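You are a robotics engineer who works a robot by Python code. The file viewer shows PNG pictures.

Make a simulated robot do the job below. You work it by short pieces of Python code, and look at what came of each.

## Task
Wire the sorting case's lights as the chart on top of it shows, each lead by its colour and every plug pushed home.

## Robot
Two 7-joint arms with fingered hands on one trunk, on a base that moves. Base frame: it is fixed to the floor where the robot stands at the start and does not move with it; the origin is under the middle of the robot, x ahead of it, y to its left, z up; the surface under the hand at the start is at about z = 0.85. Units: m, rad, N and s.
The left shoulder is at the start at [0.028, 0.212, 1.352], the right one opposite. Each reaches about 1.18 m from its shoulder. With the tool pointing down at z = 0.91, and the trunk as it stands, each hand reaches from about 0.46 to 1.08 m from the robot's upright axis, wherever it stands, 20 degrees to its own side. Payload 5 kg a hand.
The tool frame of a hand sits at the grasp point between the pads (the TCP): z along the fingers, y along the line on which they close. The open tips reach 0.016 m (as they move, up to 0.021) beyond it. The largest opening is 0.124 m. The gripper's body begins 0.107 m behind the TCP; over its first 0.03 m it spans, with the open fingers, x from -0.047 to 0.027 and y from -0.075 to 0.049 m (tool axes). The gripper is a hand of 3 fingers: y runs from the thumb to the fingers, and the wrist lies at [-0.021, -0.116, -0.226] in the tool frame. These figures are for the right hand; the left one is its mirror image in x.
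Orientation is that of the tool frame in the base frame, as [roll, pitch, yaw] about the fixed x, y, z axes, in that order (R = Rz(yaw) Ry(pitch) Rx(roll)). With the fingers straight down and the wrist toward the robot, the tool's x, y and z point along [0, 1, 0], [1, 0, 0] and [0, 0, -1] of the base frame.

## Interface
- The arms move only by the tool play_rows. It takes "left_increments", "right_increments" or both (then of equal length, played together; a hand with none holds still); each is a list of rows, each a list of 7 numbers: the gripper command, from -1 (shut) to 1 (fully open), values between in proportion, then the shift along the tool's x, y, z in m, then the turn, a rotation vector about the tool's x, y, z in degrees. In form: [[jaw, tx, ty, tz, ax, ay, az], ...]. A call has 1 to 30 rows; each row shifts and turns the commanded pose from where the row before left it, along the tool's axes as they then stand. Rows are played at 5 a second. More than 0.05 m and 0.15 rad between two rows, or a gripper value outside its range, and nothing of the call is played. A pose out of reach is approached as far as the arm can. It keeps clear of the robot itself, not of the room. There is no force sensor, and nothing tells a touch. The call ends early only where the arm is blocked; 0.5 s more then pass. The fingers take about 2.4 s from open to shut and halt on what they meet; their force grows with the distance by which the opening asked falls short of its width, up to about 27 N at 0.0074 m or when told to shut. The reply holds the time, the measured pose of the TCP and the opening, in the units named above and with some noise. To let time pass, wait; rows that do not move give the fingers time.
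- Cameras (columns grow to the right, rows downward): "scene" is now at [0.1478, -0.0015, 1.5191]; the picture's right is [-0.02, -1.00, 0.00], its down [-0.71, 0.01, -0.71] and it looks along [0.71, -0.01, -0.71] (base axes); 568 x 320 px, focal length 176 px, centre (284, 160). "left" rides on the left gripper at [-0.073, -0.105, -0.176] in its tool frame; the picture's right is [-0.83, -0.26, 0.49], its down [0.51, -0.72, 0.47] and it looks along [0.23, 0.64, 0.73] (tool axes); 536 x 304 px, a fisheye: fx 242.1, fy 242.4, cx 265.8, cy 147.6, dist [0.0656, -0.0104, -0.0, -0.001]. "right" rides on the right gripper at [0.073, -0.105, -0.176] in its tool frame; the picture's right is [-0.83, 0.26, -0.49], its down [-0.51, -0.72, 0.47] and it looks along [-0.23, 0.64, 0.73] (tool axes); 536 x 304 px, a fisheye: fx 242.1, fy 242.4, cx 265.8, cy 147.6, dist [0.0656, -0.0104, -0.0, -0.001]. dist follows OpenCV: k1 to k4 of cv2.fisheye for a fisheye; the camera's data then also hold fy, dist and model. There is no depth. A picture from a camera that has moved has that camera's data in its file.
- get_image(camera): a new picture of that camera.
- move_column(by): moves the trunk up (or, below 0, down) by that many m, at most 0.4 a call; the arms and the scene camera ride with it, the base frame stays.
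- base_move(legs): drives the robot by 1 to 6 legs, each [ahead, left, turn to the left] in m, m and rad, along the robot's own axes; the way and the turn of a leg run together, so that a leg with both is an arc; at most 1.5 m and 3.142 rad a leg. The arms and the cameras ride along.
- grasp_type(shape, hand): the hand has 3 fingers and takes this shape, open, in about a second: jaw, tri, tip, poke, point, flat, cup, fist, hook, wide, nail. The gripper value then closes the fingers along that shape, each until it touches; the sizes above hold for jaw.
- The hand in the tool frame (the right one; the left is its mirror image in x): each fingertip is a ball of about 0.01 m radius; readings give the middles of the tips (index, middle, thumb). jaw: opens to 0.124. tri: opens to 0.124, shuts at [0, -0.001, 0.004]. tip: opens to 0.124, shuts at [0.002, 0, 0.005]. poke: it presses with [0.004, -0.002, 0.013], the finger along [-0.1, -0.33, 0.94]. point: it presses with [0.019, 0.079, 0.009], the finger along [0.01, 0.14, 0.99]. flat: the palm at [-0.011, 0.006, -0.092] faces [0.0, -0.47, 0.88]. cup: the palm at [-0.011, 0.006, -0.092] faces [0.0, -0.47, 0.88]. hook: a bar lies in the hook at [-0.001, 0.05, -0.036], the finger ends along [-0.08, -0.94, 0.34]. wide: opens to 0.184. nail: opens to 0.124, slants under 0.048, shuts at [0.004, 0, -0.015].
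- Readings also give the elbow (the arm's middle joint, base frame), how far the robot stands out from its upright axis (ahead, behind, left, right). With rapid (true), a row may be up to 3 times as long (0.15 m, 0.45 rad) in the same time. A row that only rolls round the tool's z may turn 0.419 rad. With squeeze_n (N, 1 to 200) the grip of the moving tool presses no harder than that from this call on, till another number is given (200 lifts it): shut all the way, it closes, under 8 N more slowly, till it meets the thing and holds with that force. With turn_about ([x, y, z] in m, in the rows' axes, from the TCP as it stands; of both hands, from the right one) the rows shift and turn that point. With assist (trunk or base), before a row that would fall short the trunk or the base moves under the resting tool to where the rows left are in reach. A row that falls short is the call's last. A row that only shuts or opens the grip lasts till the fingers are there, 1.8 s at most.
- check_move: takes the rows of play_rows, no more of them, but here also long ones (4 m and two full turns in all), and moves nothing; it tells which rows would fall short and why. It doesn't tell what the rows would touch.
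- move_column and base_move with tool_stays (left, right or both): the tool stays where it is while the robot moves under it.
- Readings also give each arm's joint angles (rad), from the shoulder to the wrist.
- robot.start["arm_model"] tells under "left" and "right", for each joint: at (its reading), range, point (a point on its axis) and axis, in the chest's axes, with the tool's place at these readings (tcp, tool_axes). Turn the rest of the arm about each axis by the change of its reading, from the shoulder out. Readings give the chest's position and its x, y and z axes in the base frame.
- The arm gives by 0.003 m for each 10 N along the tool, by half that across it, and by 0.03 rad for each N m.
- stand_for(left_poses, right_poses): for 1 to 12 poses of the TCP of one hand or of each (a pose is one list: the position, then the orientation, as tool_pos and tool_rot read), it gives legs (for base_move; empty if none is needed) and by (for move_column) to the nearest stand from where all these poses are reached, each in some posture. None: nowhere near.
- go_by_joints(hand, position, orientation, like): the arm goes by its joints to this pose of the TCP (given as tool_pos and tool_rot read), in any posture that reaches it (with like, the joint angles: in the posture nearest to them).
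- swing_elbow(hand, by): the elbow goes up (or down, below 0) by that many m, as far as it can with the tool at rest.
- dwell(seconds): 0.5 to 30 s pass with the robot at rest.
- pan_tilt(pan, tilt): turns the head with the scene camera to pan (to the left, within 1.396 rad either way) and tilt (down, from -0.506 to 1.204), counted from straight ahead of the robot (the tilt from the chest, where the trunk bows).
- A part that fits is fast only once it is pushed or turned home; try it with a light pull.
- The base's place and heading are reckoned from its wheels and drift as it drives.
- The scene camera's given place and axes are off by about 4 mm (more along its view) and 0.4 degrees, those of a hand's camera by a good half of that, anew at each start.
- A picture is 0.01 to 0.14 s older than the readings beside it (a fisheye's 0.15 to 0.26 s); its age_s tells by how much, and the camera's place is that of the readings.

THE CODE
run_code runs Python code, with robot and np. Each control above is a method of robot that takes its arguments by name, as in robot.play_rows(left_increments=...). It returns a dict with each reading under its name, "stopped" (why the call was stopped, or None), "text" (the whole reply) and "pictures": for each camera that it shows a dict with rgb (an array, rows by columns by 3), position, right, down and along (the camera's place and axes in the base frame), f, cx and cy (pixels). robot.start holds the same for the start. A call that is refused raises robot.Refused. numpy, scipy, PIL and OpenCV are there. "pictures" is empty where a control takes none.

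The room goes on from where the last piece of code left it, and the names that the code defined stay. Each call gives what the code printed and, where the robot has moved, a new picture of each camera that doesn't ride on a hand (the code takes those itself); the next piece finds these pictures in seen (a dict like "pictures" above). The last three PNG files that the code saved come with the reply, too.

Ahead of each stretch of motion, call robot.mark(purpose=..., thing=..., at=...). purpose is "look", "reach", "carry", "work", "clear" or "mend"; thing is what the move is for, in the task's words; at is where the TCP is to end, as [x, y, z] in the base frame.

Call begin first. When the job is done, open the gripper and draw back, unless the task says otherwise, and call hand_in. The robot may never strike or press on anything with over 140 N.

Request:
begin()

```text
The code runs in /workdir/runs/start0.
t: 0.0
left_tool_pos: [0.6713, 0.3237, 1.2011]
left_tool_rot: [-3.141, -0.001, 1.573]
left_opening: 0.1234
left_shape: jaw
left_fingertips: [[-0.009, 0.0711, 0.0036], [0.0159, 0.0707, 0.0046], [0.0003, -0.0722, 0.0019]]
left_joint angles: [1.134, 0.972, -0.532, 2.023, 0.96, -1.639, 0.668]
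left_elbow: [0.2683, 0.5972, 1.2012]
right_tool_pos: [0.6816, -0.2723, 1.21]
right_tool_rot: [-3.141, 0.0, 1.571]
right_opening: 0.1237
right_shape: jaw
right_fingertips: [[0.0089, 0.0714, 0.0041], [-0.0159, 0.0723, 0.0051], [0.0003, -0.072, 0.0017]]
right_joint angles: [1.025, 0.562, -0.23, 2.023, 0.632, -1.965, 0.456]
right_elbow: [0.3433, -0.4567, 1.0893]
trunk travel left (down, up): [-0.535, 0.029]
robot x, y, heading: [-0.0019, -0.0018, -0.002]
stands out: [0.777, 0.26, 0.694, 0.55]
chest position: [0.0083, 0.0004, 1.3563]
chest axes: [[0.9728, 0.0, -0.2318], [0.0, 1.0, 0.0], [0.2318, 0.0, 0.9728]]
head pan, tilt: [-0.017, 0.787]
at 0 s; pictures: scene
```

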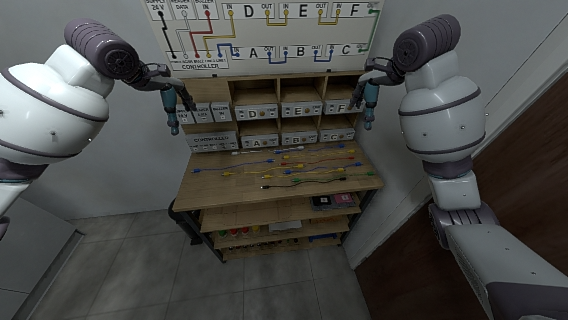

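```python
import numpy as np, cv2
from PIL import Image
print(robot.start.keys())
print(robot.start['arm_model'])
def save(pic,name,scale=3,crop=None):
    im=pic['rgb']
    if crop: im=im[crop[1]:crop[3],crop[0]:crop[2]]
    Image.fromarray(im).resize((im.shape[1]*scale,im.shape[0]*scale),Image.BICUBIC).save(name)
P={}
for c in ['scene','left','right']:
    r=robot.get_image(camera=c)
    P[c]=r['pictures'][c]
    print({k:v for k,v in P[c].items() if k!='rgb'})
save(P['scene'],'s.png',5,(130,0,400,240))
save(P['left'],'l.png',3)
save(P['right'],'r.png',3)
```

```text
dict_keys(['stopped', 'text', 't', 'left_tool_pos', 'left_tool_rot', 'left_opening', 'left_shape', 'left_fingertips', 'left_joint angles', 'left_elbow', 'right_tool_pos', 'right_tool_rot', 'right_opening', 'right_shape', 'right_fingertips', 'right_joint angles', 'right_elbow', 'trunk travel left (down, up)', 'robot x, y, heading', 'stands out', 'chest position', 'chest axes', 'head pan, tilt', 'pictures', 'arm_model'])
{'left': {'at': [1.13394, 0.97302, -0.5325, 2.02214, 0.95941, -1.63799, 0.66776], 'range': [[-1.15192, 2.96706], [-0.40143, 2.56563], [-2.56563, 2.56563], [0.03491, 2.51327], [-2.86234, 2.86234], [-2.00713, 2.00713], [-3.00197, 3.00197]], 'point': [[0.02, 0.1279, 0.0], [0.02, 0.2117, 0.0], [0.0932, 0.3304, -0.0342], [0.2907, 0.5969, -0.0923], [0.3821, 0.5318, 0.0009], [0.5165, 0.3464, 0.195], [0.5589, 0.3463, 0.1599]], 'axis': [[0.0, -1.0, 0.0], [0.4231, 0.0, 0.9061], [-0.51, -0.8266, 0.2381], [0.4305, -0.4849, -0.7613], [-0.4477, 0.6177, -0.6466], [-0.3947, -0.7853, -0.4769], [-0.7705, 0.0001, 0.6375]], 'slides': [False, False, False, False, False, False, False], 'tcp': [0.6814, 0.325, 0.0025], 'tool_axes': [[0.0, 1.0, -0.0001], [0.9728, 0.0, 0.2317], [0.2317, -0.0001, -0.9728]]}, 'right':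 {'at': [1.02416, 0.56147, -0.23021, 2.02266, 0.63251, -1.96472, 0.45571], 'range': [[-1.15192, 2.96706], [-0.40143, 2.56563], [-2.56563, 2.56563], [0.03491, 2.51327], [-2.86234, 2.86234], [-2.00713, 2.00713], [-3.00197, 3.00197]], 'point': [[0.02, -0.128, 0.0], [0.02, -0.2117, 0.0], [0.1238, -0.2881, -0.0632], [0.3878, -0.4595, -0.1829], [0.4537, -0.4163, -0.0602], [0.5236, -0.2943, 0.2051], [0.566, -0.2943, 0.17]], 'axis': [[0.0, -1.0, 0.0], [-0.5198, 0.0, -0.8543], [0.7231, -0.5324, -0.44], [-0.3242, -0.8242, 0.4644], [0.2329, 0.4063, 0.8836], [0.2805, -0.898, 0.339], [0.7705, 0.0, -0.6375]], 'slides': [False, False, False, False, False, False, False], 'tcp': [0.6885, -0.2729, 0.0126], 'tool_axes': [[0.0001, 1.0, 0.0001], [0.9728, -0.0001, 0.2317], [0.2317, 0.0001, -0.9728]]}}
{'position': array([ 1.4780e-01, -1.5000e-03,  1.5191e+00]), 'right': array([-0.018 , -0.9998,  0.    ]), 'down': array([-0.7085,  0.0128, -0.7056]), 'along': array([ 0.7055, -0.0127, -0.7086]), 'f': 175.8, 'cx': 284.0, 'cy': 160.0, 'age_s': 0.027}
{'position': array([0.5682, 0.2531, 1.3764]), 'right': array([-0.2621, -0.8308, -0.491 ]), 'down': array([-0.7226,  0.5061, -0.4708]), 'along': array([ 0.6396,  0.2313, -0.733 ]), 'f': 242.1, 'cx': 265.8, 'cy': 147.6, 'fy': 242.4, 'dist': array([ 0.0656, -0.0104, -0.    , -0.001 ]), 'model': 'fisheye', 'age_s': 0.225}
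{'position': array([ 0.5752, -0.2   ,  1.3849]), 'right': array([ 0.262 , -0.8305,  0.4915]), 'down': array([-0.7211, -0.5071, -0.4723]), 'along': array([ 0.6415, -0.2307, -0.7317]), 'f': 242.1, 'cx': 265.8, 'cy': 147.6, 'fy': 242.4, 'dist': array([ 0.0656, -0.0104, -0.    , -0.001 ]), 'model': 'fisheye', 'age_s': 0.21}
at 0 s; pictures: s.png, l.png, r.png
```

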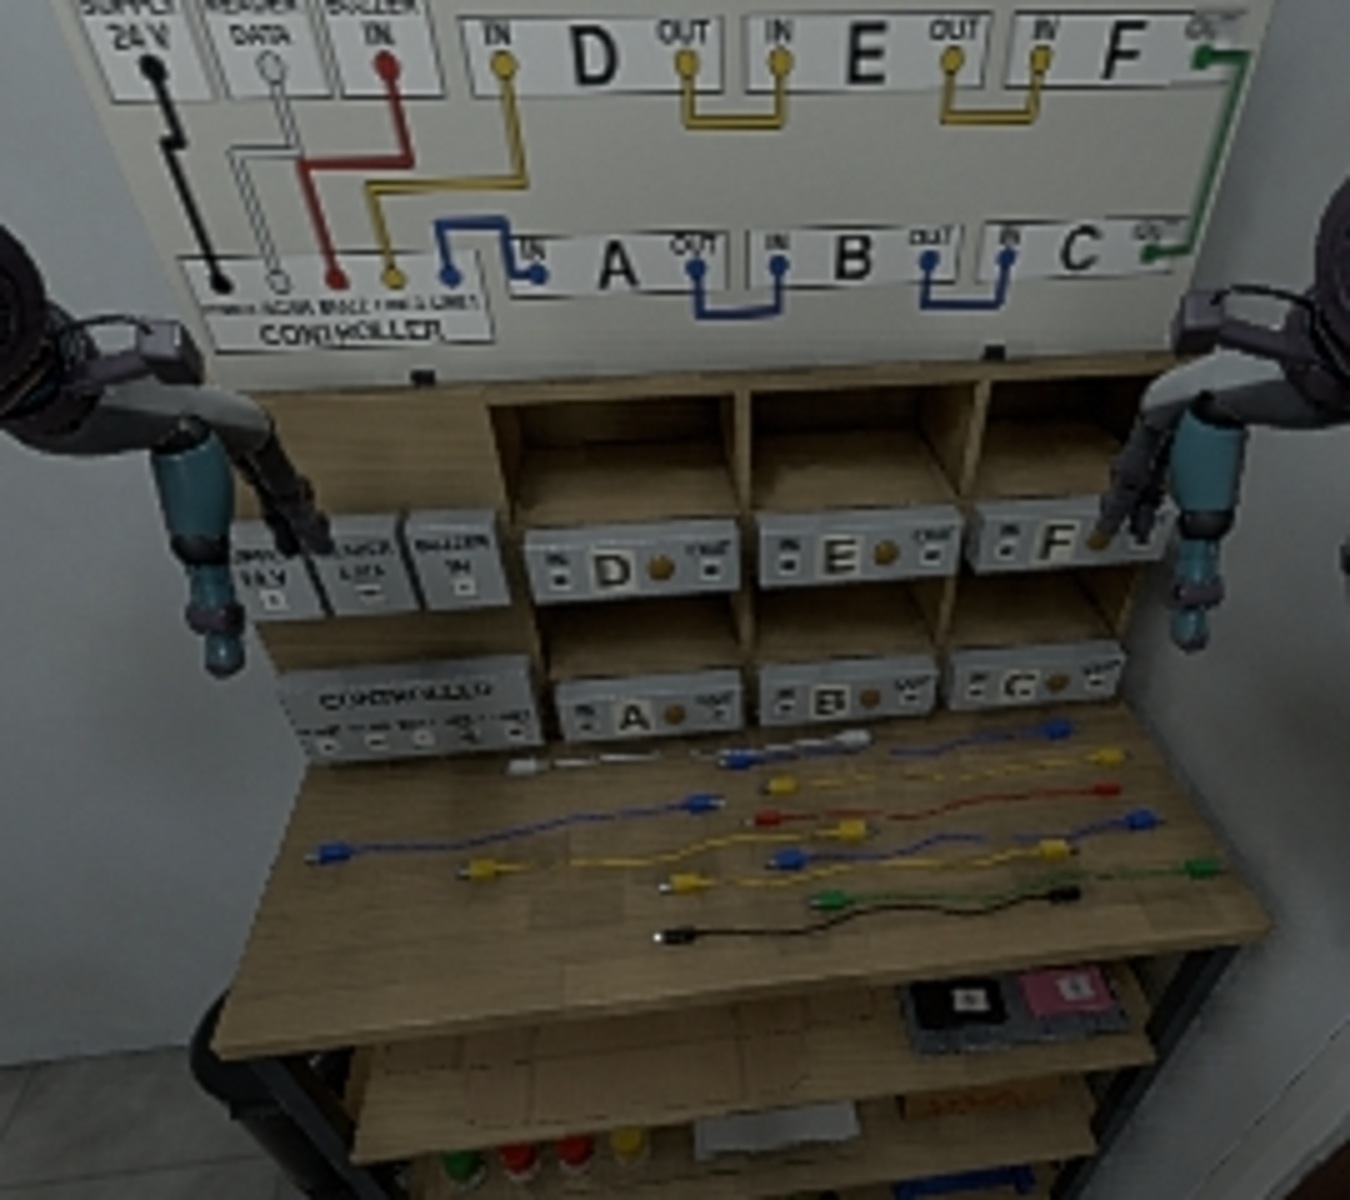

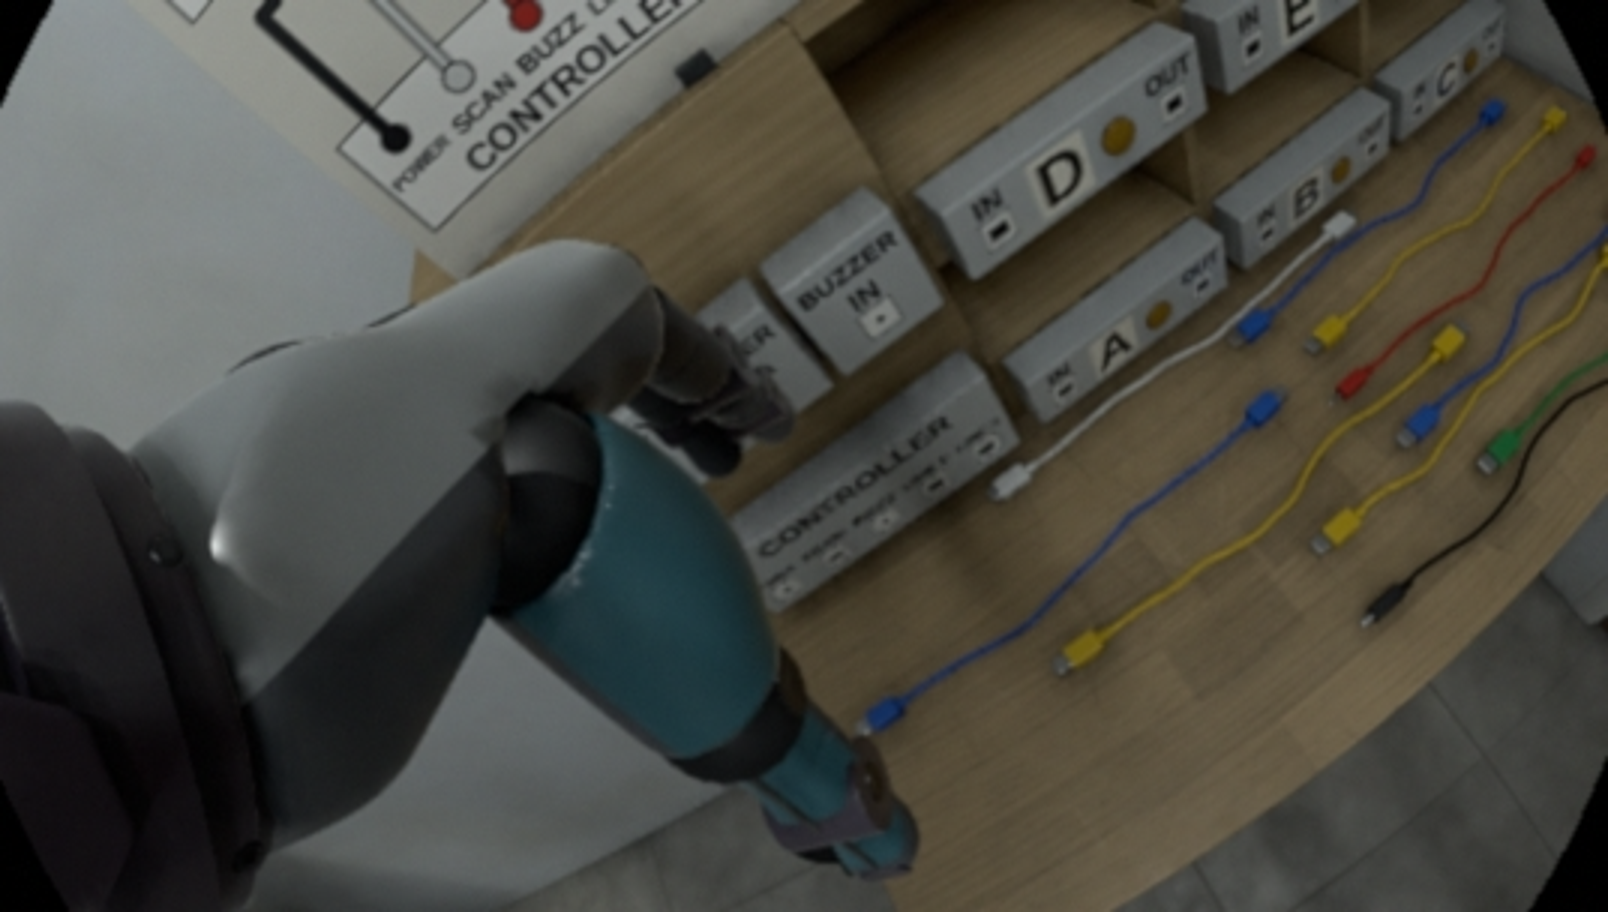

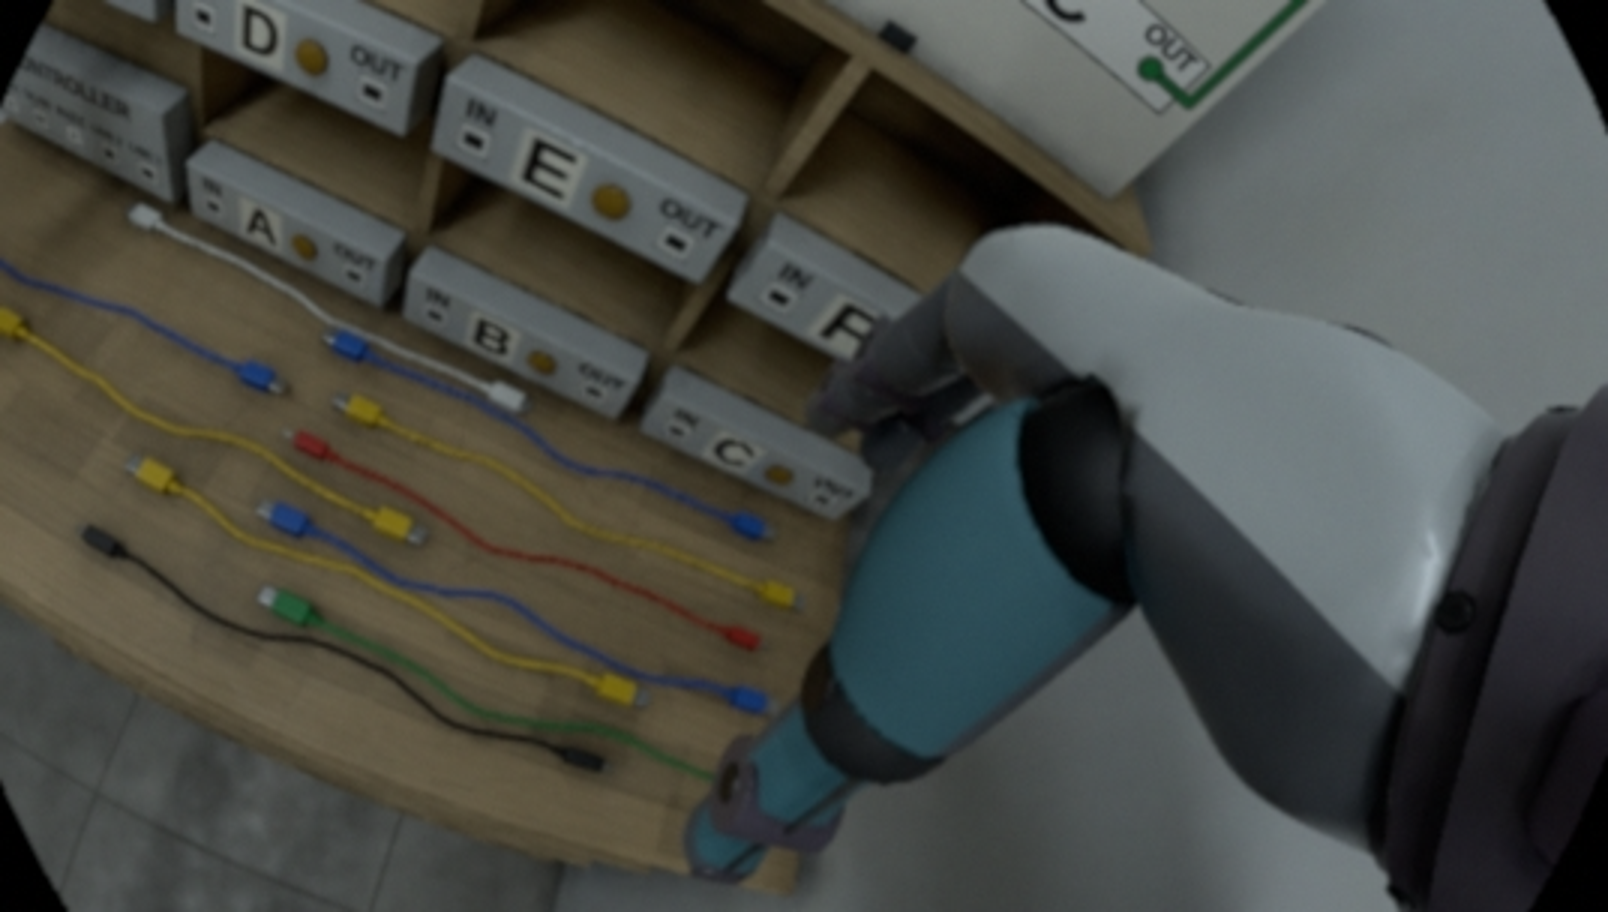

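```python
from scipy.spatial.transform import Rotation as Rot
import time
def grab(cam,n=6):
    acc=None
    for i in range(n):
        r=robot.get_image(camera=cam)
        p=r['pictures'][cam]
        acc=p['rgb'].astype(np.float32) if acc is None else acc+p['rgb']
        if i==0: ps=[]
        ps.append(p)
    q=dict(p); q['rgb']=(acc/n)
    for k in ['position','right','down','along']:
        q[k]=np.mean([x[k] for x in ps],0)
    q['reading']={k:v for k,v in r.items() if k not in('pictures','text')}
    q['cam']=cam
    return q
def camR(p):
    M=np.stack([p['right'],p['down'],p['along']],1)
    u,s,vt=np.linalg.svd(M); return u@vt
def proj(p,X):
    X=np.asarray(X,float); c=(X-p['position'])@camR(p)
    if p.get('model')=='fisheye':
        r=np.hypot(c[...,0],c[...,1]); th=np.arctan2(r,c[...,2]); k=p['dist']
        td=th*(1+k[0]*th**2+k[1]*th**4+k[2]*th**6+k[3]*th**8)
        s=td/np.maximum(r,1e-9)
        return np.stack([p['f']*c[...,0]*s+p['cx'],p['fy']*c[...,1]*s+p['cy']],-1)
    return np.stack([p['f']*c[...,0]/c[...,2]+p['cx'],p['f']*c[...,1]/c[...,2]+p['cy']],-1)
def ray(p,uv):
    u,v=uv
    if p.get('model')=='fisheye':
        a=(u-p['cx'])/p['f']; b=(v-p['cy'])/p['fy']; td=np.hypot(a,b); th=td;k=p['dist']
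        for i in range(20):
            th=td/(1+k[0]*th**2+k[1]*th**4+k[2]*th**6+k[3]*th**8)
        d=np.array([a/td*np.sin(th),b/td*np.sin(th),np.cos(th)])
    else:
        d=np.array([(u-p['cx'])/p['f'],(v-p['cy'])/p['f'],1]); d/=np.linalg.norm(d)
    return camR(p)@d
def tri(obs):
    A=np.zeros((3,3));b=np.zeros(3)
    for p,uv in obs:
        d=ray(p,uv);M=np.eye(3)-np.outer(d,d);A+=M;b+=M@p['position']
    X=np.linalg.solve(A,b)
    return X,[np.round(proj(p,X)-uv,2) for p,uv in obs]
def onplane(p,uv,n,d):
    r=ray(p,uv);n=np.array(n,float);t=(d-n@p['position'])/(n@r);return p['position']+t*r
def tone(im,gain=1.0,gamma=1.0):
    return (255*np.clip(im.astype(np.float32)/255*gain,0,1)**gamma).astype(np.uint8)
def save(pic,name,scale=3,crop=None,gain=1.4,gamma=0.9,marks=None):
    im=tone(pic['rgb'],gain,gamma)
    x0=y0=0
    if crop: im=im[crop[1]:crop[3],crop[0]:crop[2]]; x0,y0=crop[:2]
    im=cv2.resize(im,None,fx=scale,fy=scale,interpolation=cv2.INTER_CUBIC)
    if marks is not None:
        for m in marks:
            cv2.drawMarker(im,(int((m[0]-x0+.5)*scale),int((m[1]-y0+.5)*scale)),(255,0,255),cv2.MARKER_CROSS,12,1)
    Image.fromarray(im).save(name)
def ortho(p,O,U,V,W,H,res):
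    # O: top-left 3d point; U right; V down; W,H metres
    a=np.arange(int(round(W/res)))*res;b=np.arange(int(round(H/res)))*res
    X=np.array(O)+a[None,:,None]*np.array(U)+b[:,None,None]*np.array(V)
    uv=proj(p,X).astype(np.float32)
    return cv2.remap(p['rgb'].astype(np.float32),uv[...,0],uv[...,1],cv2.INTER_CUBIC)
for c in ['scene','left','right']: P[c]=grab(c,8)
P0=dict(P)
L,R_,S=P['left'],P['right'],P['scene']
f=lambda x,y:((x+.5)/3-.5,(y+.5)/3-.5)
g=lambda x,y:((x+.5)/5-.5+130,(y+.5)/5-.5)
pts={'Dout':((1174,103),(372,91),(711,569)),'Din':((998,230),(203,16),(560,580)),'Ein':((1253,47),(474,140),(788,565)),
'Ain':((1065,391),(213,205),(587,726)),'Aout':((1203,285),(353,275),(718,714)),'Bin':((1268,234),(434,315),(786,707)),'L1':((987,448),(148,173),(516,732)),
'whiteL':((1012,482),(145,216),(523,767)),'whiteR':((1339,226),(506,396),(853,739)),'b1R':((1263,407),(258,375),(701,803)),'y_l':((1342,526),(153,476),(683,883)),'blk':((1386,603),(101,543),(679,936)),'grn':((1503,446),(293,607),(830,900))}
for k,(a,b,c) in pts.items():
    X,e=tri([(L,f(*a)),(R_,f(*b))]); print(k,X.round(4),e,(proj(S,X)-g(*c)).round(1))
print(P['scene']['reading']['t'])
```

```text
Dout [0.9067 0.0447 1.0793] [array([-0.34, -0.54]), array([-0.31,  0.55])] [-0.2 -0.5]
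Din [0.8886 0.1868 1.0802] [array([-0.22, -0.34]), array([-0.17,  0.31])] [-0.2 -0.6]
Ein [ 0.9163 -0.0309  1.0786] [array([-0.31, -0.51]), array([-0.31,  0.54])] [-0.  -0.7]
Ain [0.8875 0.1867 0.9024] [array([-0.18, -0.28]), array([-0.16,  0.27])] [-0.  -0.7]
Aout [0.905  0.0447 0.9015] [array([-0.13, -0.21]), array([-0.12,  0.21])] [-0.  -0.5]
Bin [ 0.9142 -0.0305  0.9007] [array([-0.15, -0.23]), array([-0.14,  0.24])] [-0.1 -0.2]
L1 [0.8781 0.2611 0.9028] [array([-0.05, -0.08]), array([-0.04,  0.07])] [ 0.1 -0.7]
whiteL [0.8641 0.2578 0.8639] [array([-0.17, -0.28]), array([-0.16,  0.26])] [ 0.3 -0.6]
whiteR [ 0.9107 -0.1106  0.8597] [array([-0.16, -0.25]), array([-0.15,  0.26])] [ 0.5 -0.8]
b1R [0.8052 0.0615 0.8647] [array([0.07, 0.11]), array([ 0.06, -0.11])] [ 0.  -0.8]
y_l [0.6942 0.0713 0.8671] [array([0.39, 0.59]), array([ 0.36, -0.58])] [ 0.6 -0.9]
blk [0.6347 0.0747 0.8597] [array([0.37, 0.56]), array([ 0.35, -0.55])] [ 0.2 -0.5]
grn [ 0.6744 -0.0693  0.8625] [array([0.18, 0.25]), array([ 0.16, -0.28])] [ 0.6 -0.8]
Traceback (most recent call last):
  File "code2", line 74, in <module>
    print(P['scene']['reading']['t'])
          ~~~~~~~~~~~~~~~~~~~~~^^^^^
KeyError: 't'
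at 0 s; pictures: none, as the robot has not moved
```

```python
print(P['scene']['reading'].keys())
ang=np.arctan2(0.9163-0.8886,0.1868+0.0309); print(np.degrees(ang))
N=np.array([np.cos(ang),np.sin(ang),0]) # into case
Lf=np.array([-np.sin(ang),np.cos(ang),0]) # left along case
Z=np.array([0,0,1.])
O=np.array([0.905,0.0447,0])
def C(n,l,z): return O+n*N+l*Lf+z*Z
def toC(X): X=np.array(X)-O; return np.array([X@N,X@Lf,X[2]])
ims=[tone(ortho(P[c],C(0.05,0.55,0.862),-Lf,-N,1.05,0.42,0.0007),1.6,0.9) for c in ['left','right']]
Image.fromarray(np.vstack(ims)).save('t.png')
ims=[tone(ortho(P[c],C(0.0,0.55,1.16),-Lf,-Z,1.05,0.32,0.0007),1.6,0.9) for c in ['left','right','scene']]
Image.fromarray(np.vstack(ims)).save('p.png')
im=tone(ortho(P['scene'],C(0.05,0.6,1.75),-Lf,-Z,1.15,0.55,0.0008),1.3,0.9)
Image.fromarray(im).save('c.png')
```

```text
dict_keys(['stopped', 'taken'])
7.251311029396374
at 0 s; pictures: t.png, p.png, c.png
```

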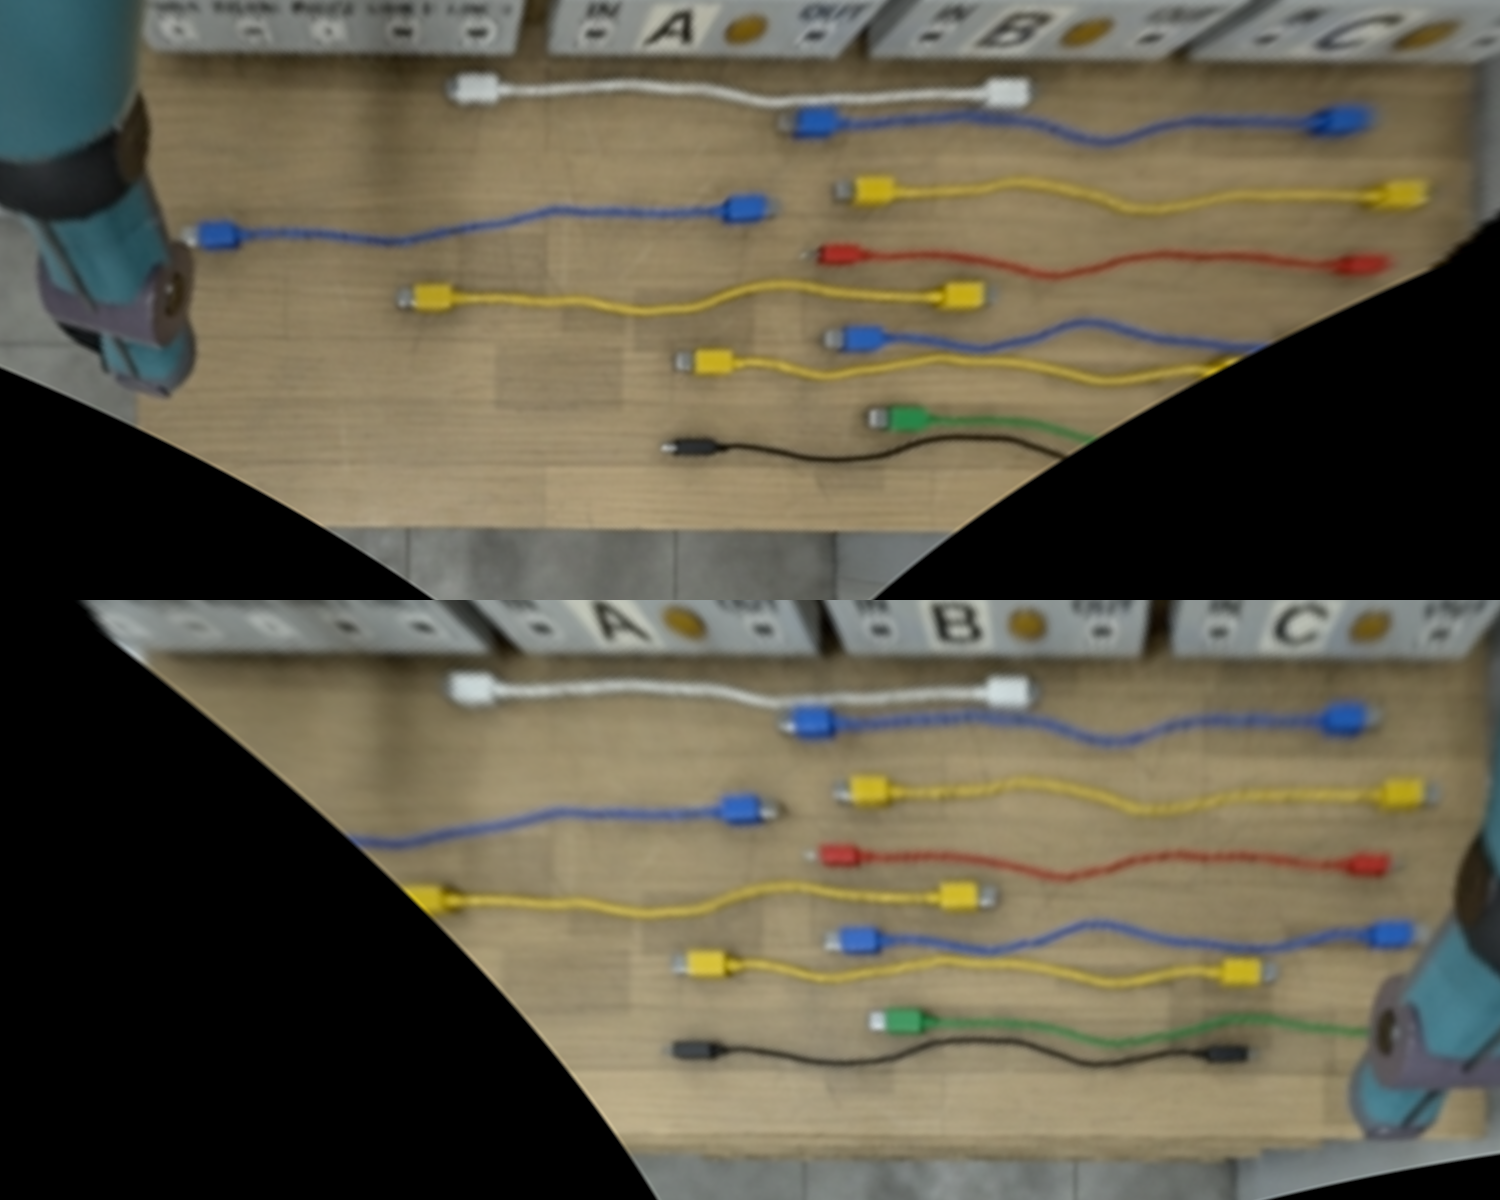

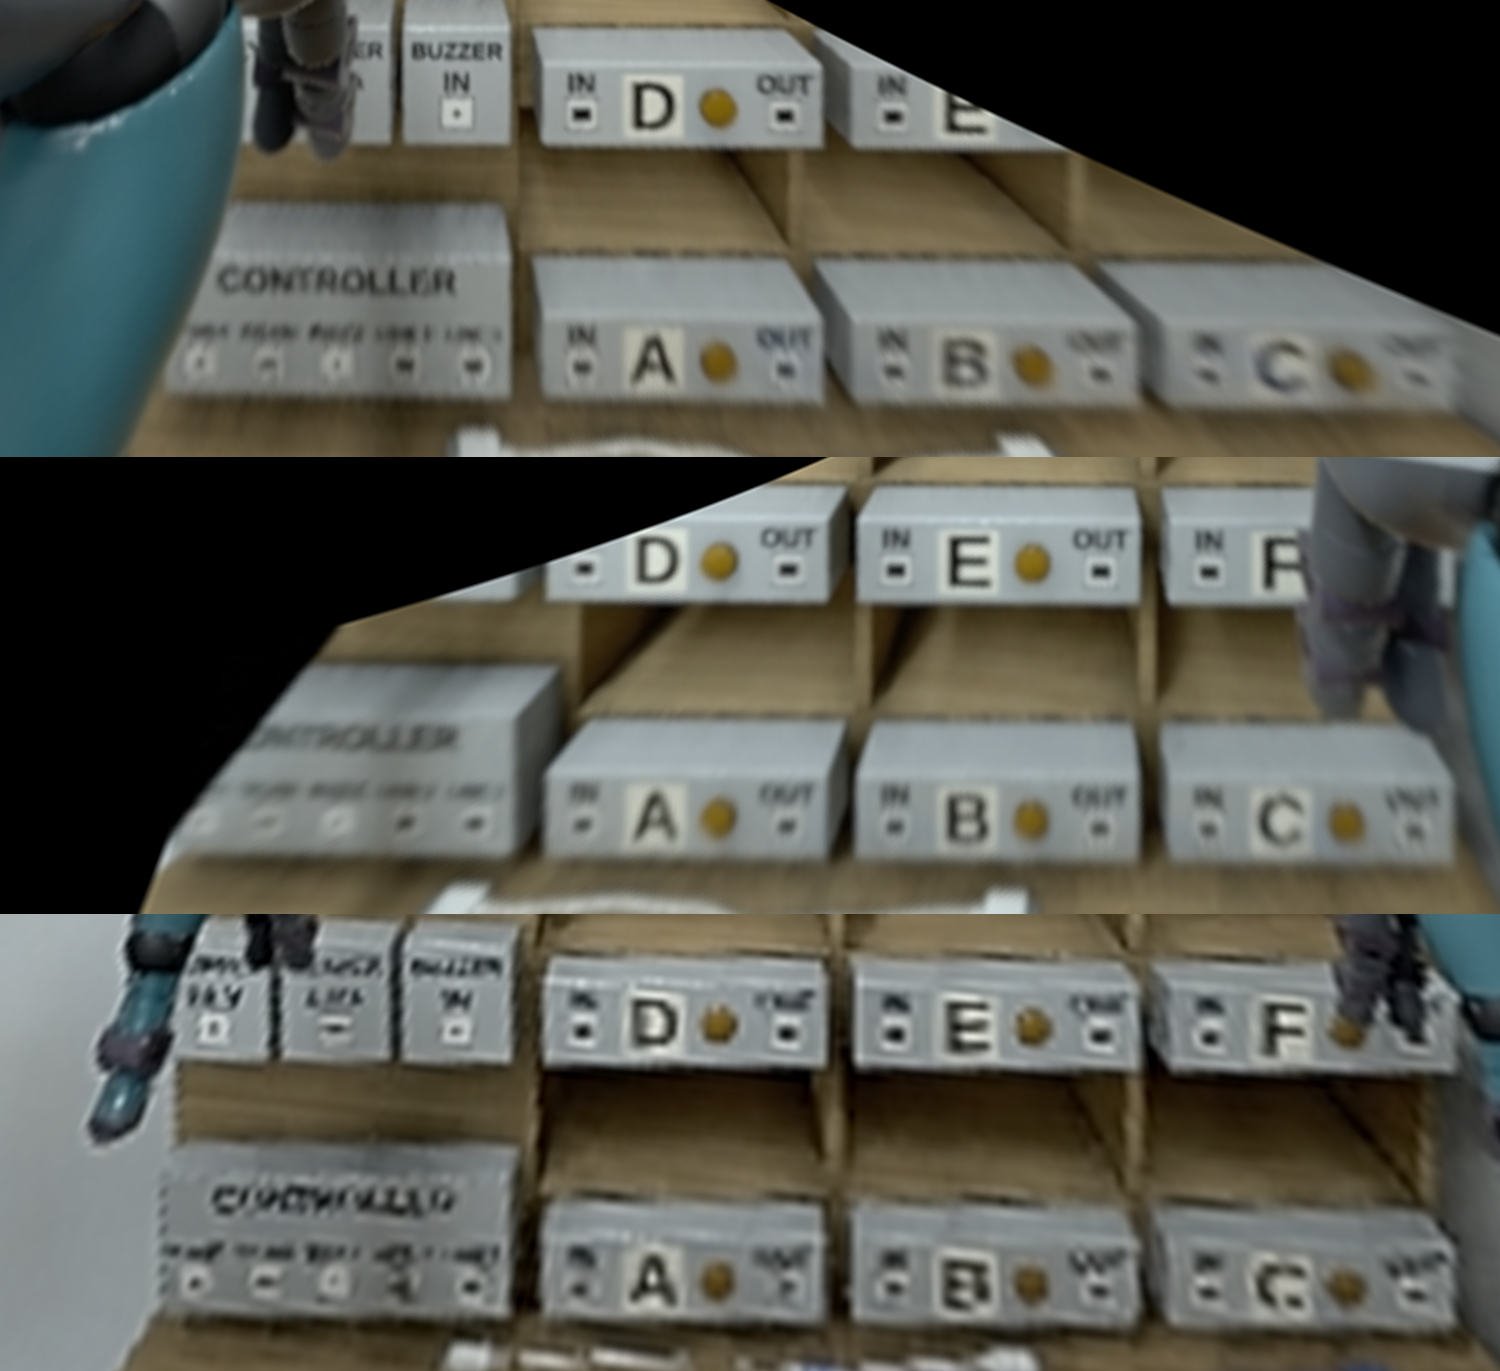

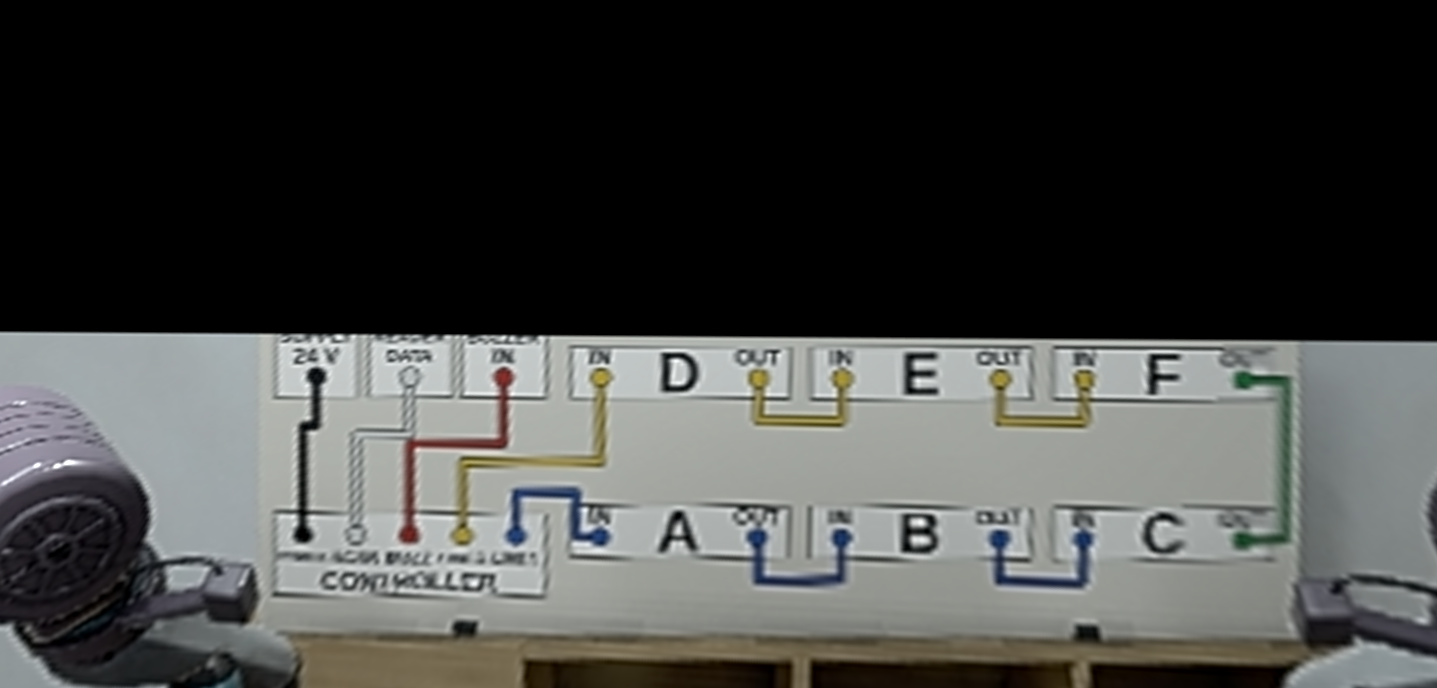

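```python
robot.mark(purpose="look",thing="the chart",at=[0.6816,-0.2723,1.21])
r=robot.pan_tilt(pan=0.0,tilt=0.5)
print(r['text'])
S1=grab('scene',8)
im=tone(ortho(S1,C(0.05,0.6,1.75),-Lf,-Z,1.15,0.95,0.0008),1.3,0.9)
Image.fromarray(im).save('c.png')
```

```text
t: 1.2
left_tool_pos: [0.6713, 0.3237, 1.201]
left_tool_rot: [-3.141, -0.001, 1.573]
left_opening: 0.1234
left_shape: jaw
left_fingertips: [[-0.009, 0.0711, 0.0036], [0.0159, 0.0707, 0.0046], [0.0003, -0.0722, 0.0019]]
left_joint angles: [1.134, 0.972, -0.532, 2.023, 0.96, -1.639, 0.668]
left_elbow: [0.2683, 0.5972, 1.2012]
right_tool_pos: [0.6817, -0.2723, 1.21]
right_tool_rot: [-3.141, 0.0, 1.571]
right_opening: 0.1238
right_shape: jaw
right_fingertips: [[0.0089, 0.0714, 0.0041], [-0.0159, 0.0723, 0.0051], [0.0003, -0.072, 0.0017]]
right_joint angles: [1.025, 0.562, -0.23, 2.023, 0.632, -1.965, 0.456]
right_elbow: [0.3436, -0.4616, 1.0884]
trunk travel left (down, up): [-0.535, 0.029]
robot x, y, heading: [-0.0019, -0.0018, -0.002]
stands out: [0.777, 0.26, 0.694, 0.55]
chest position: [0.0083, 0.0004, 1.3563]
chest axes: [[0.9728, 0.0, -0.2318], [0.0, 1.0, 0.0], [0.2318, 0.0, 0.9728]]
head pan, tilt: [-0.002, 0.501]
at 1 s; pictures: scene, c.png
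```

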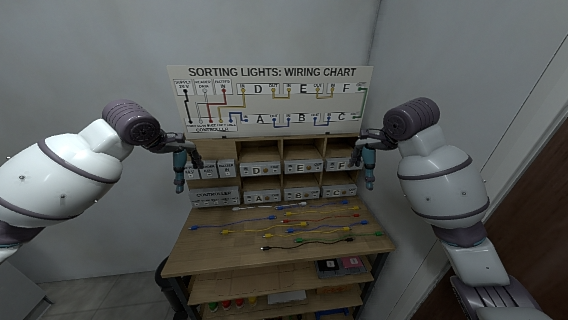

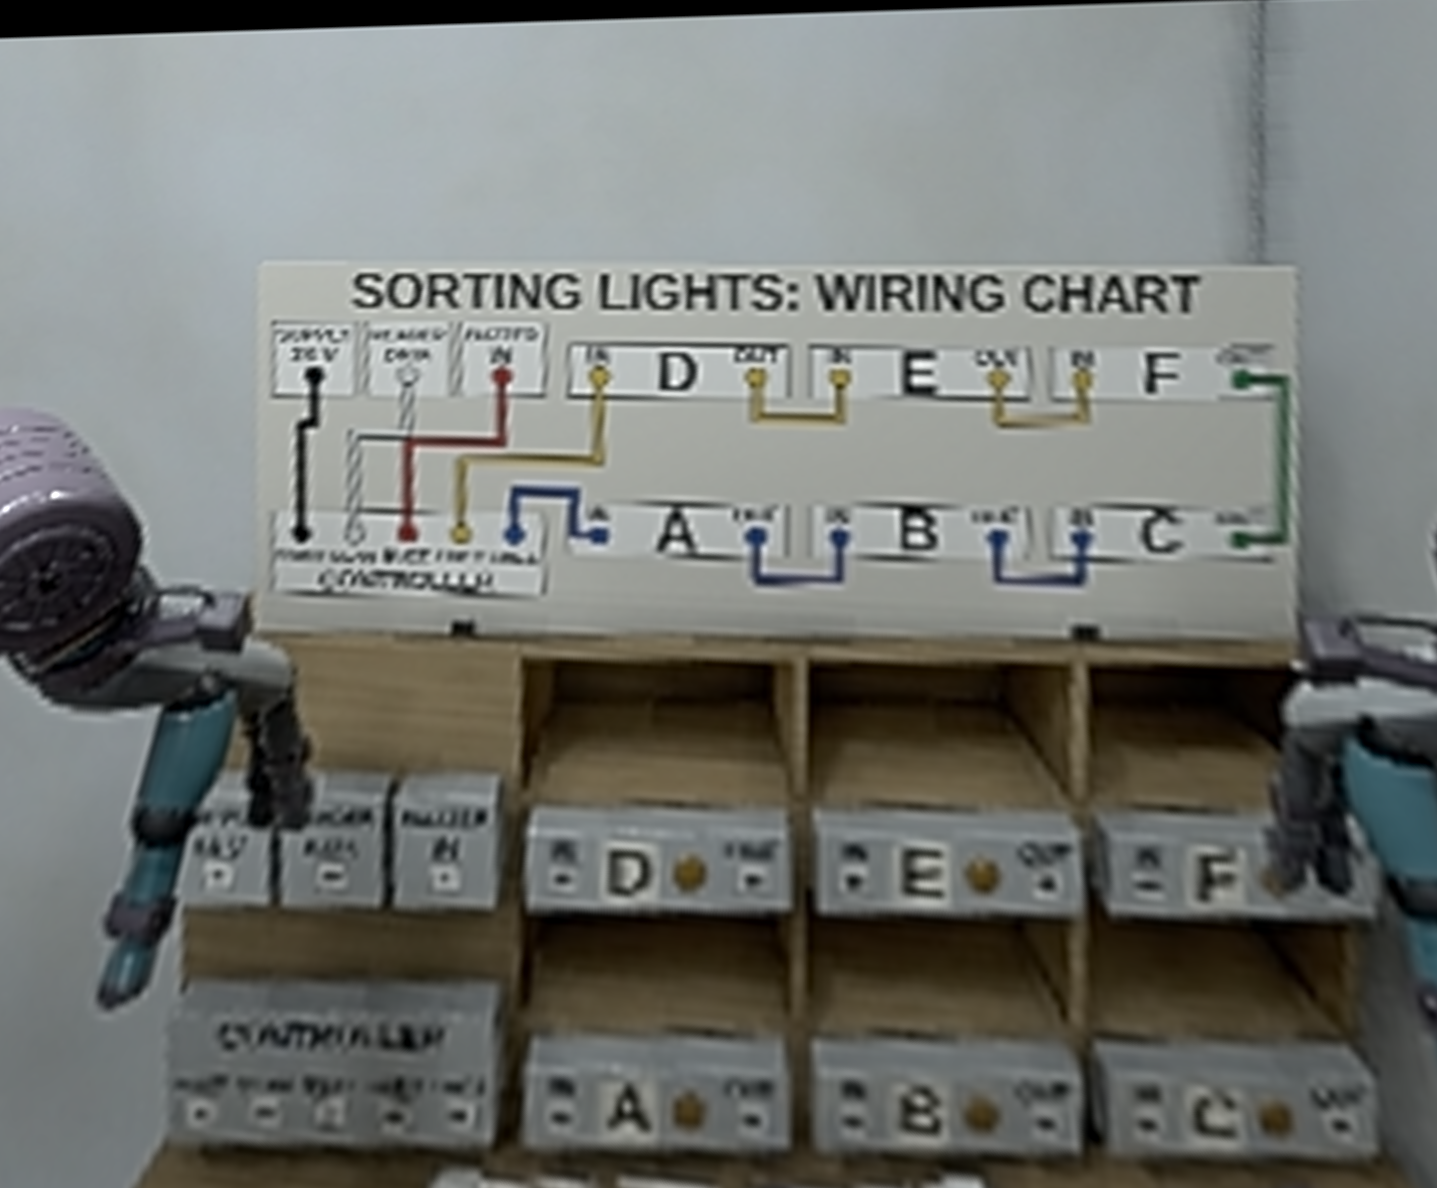

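```python
im=tone(ortho(P0['scene'],C(0.6,1.0,0.0),-Lf,-N,2.0,1.6,0.002),2.2,0.8)
for l in np.arange(-1,1.01,0.1):
    x=int((1.0-l)/0.002); cv2.line(im,(x,0),(x,10),(255,0,0),1); cv2.putText(im,'%.1f'%l,(x-12,22),0,0.35,(255,255,0))
for n in np.arange(-1,0.61,0.1):
    y=int((0.6-n)/0.002); cv2.line(im,(0,y),(10,y),(255,0,0),1); cv2.putText(im,'%.1f'%n,(12,y+4),0,0.35,(255,255,0))
Image.fromarray(im).save('f.png')
save(P0['scene'],'s.png',3,gain=1.8)
save(S1,'s1.png',3,gain=1.5)
print(toC([0,0,0]))
```

```text
[-0.90340397  0.06988812  0.        ]
at 1 s; pictures: f.png, s.png, s1.png
```

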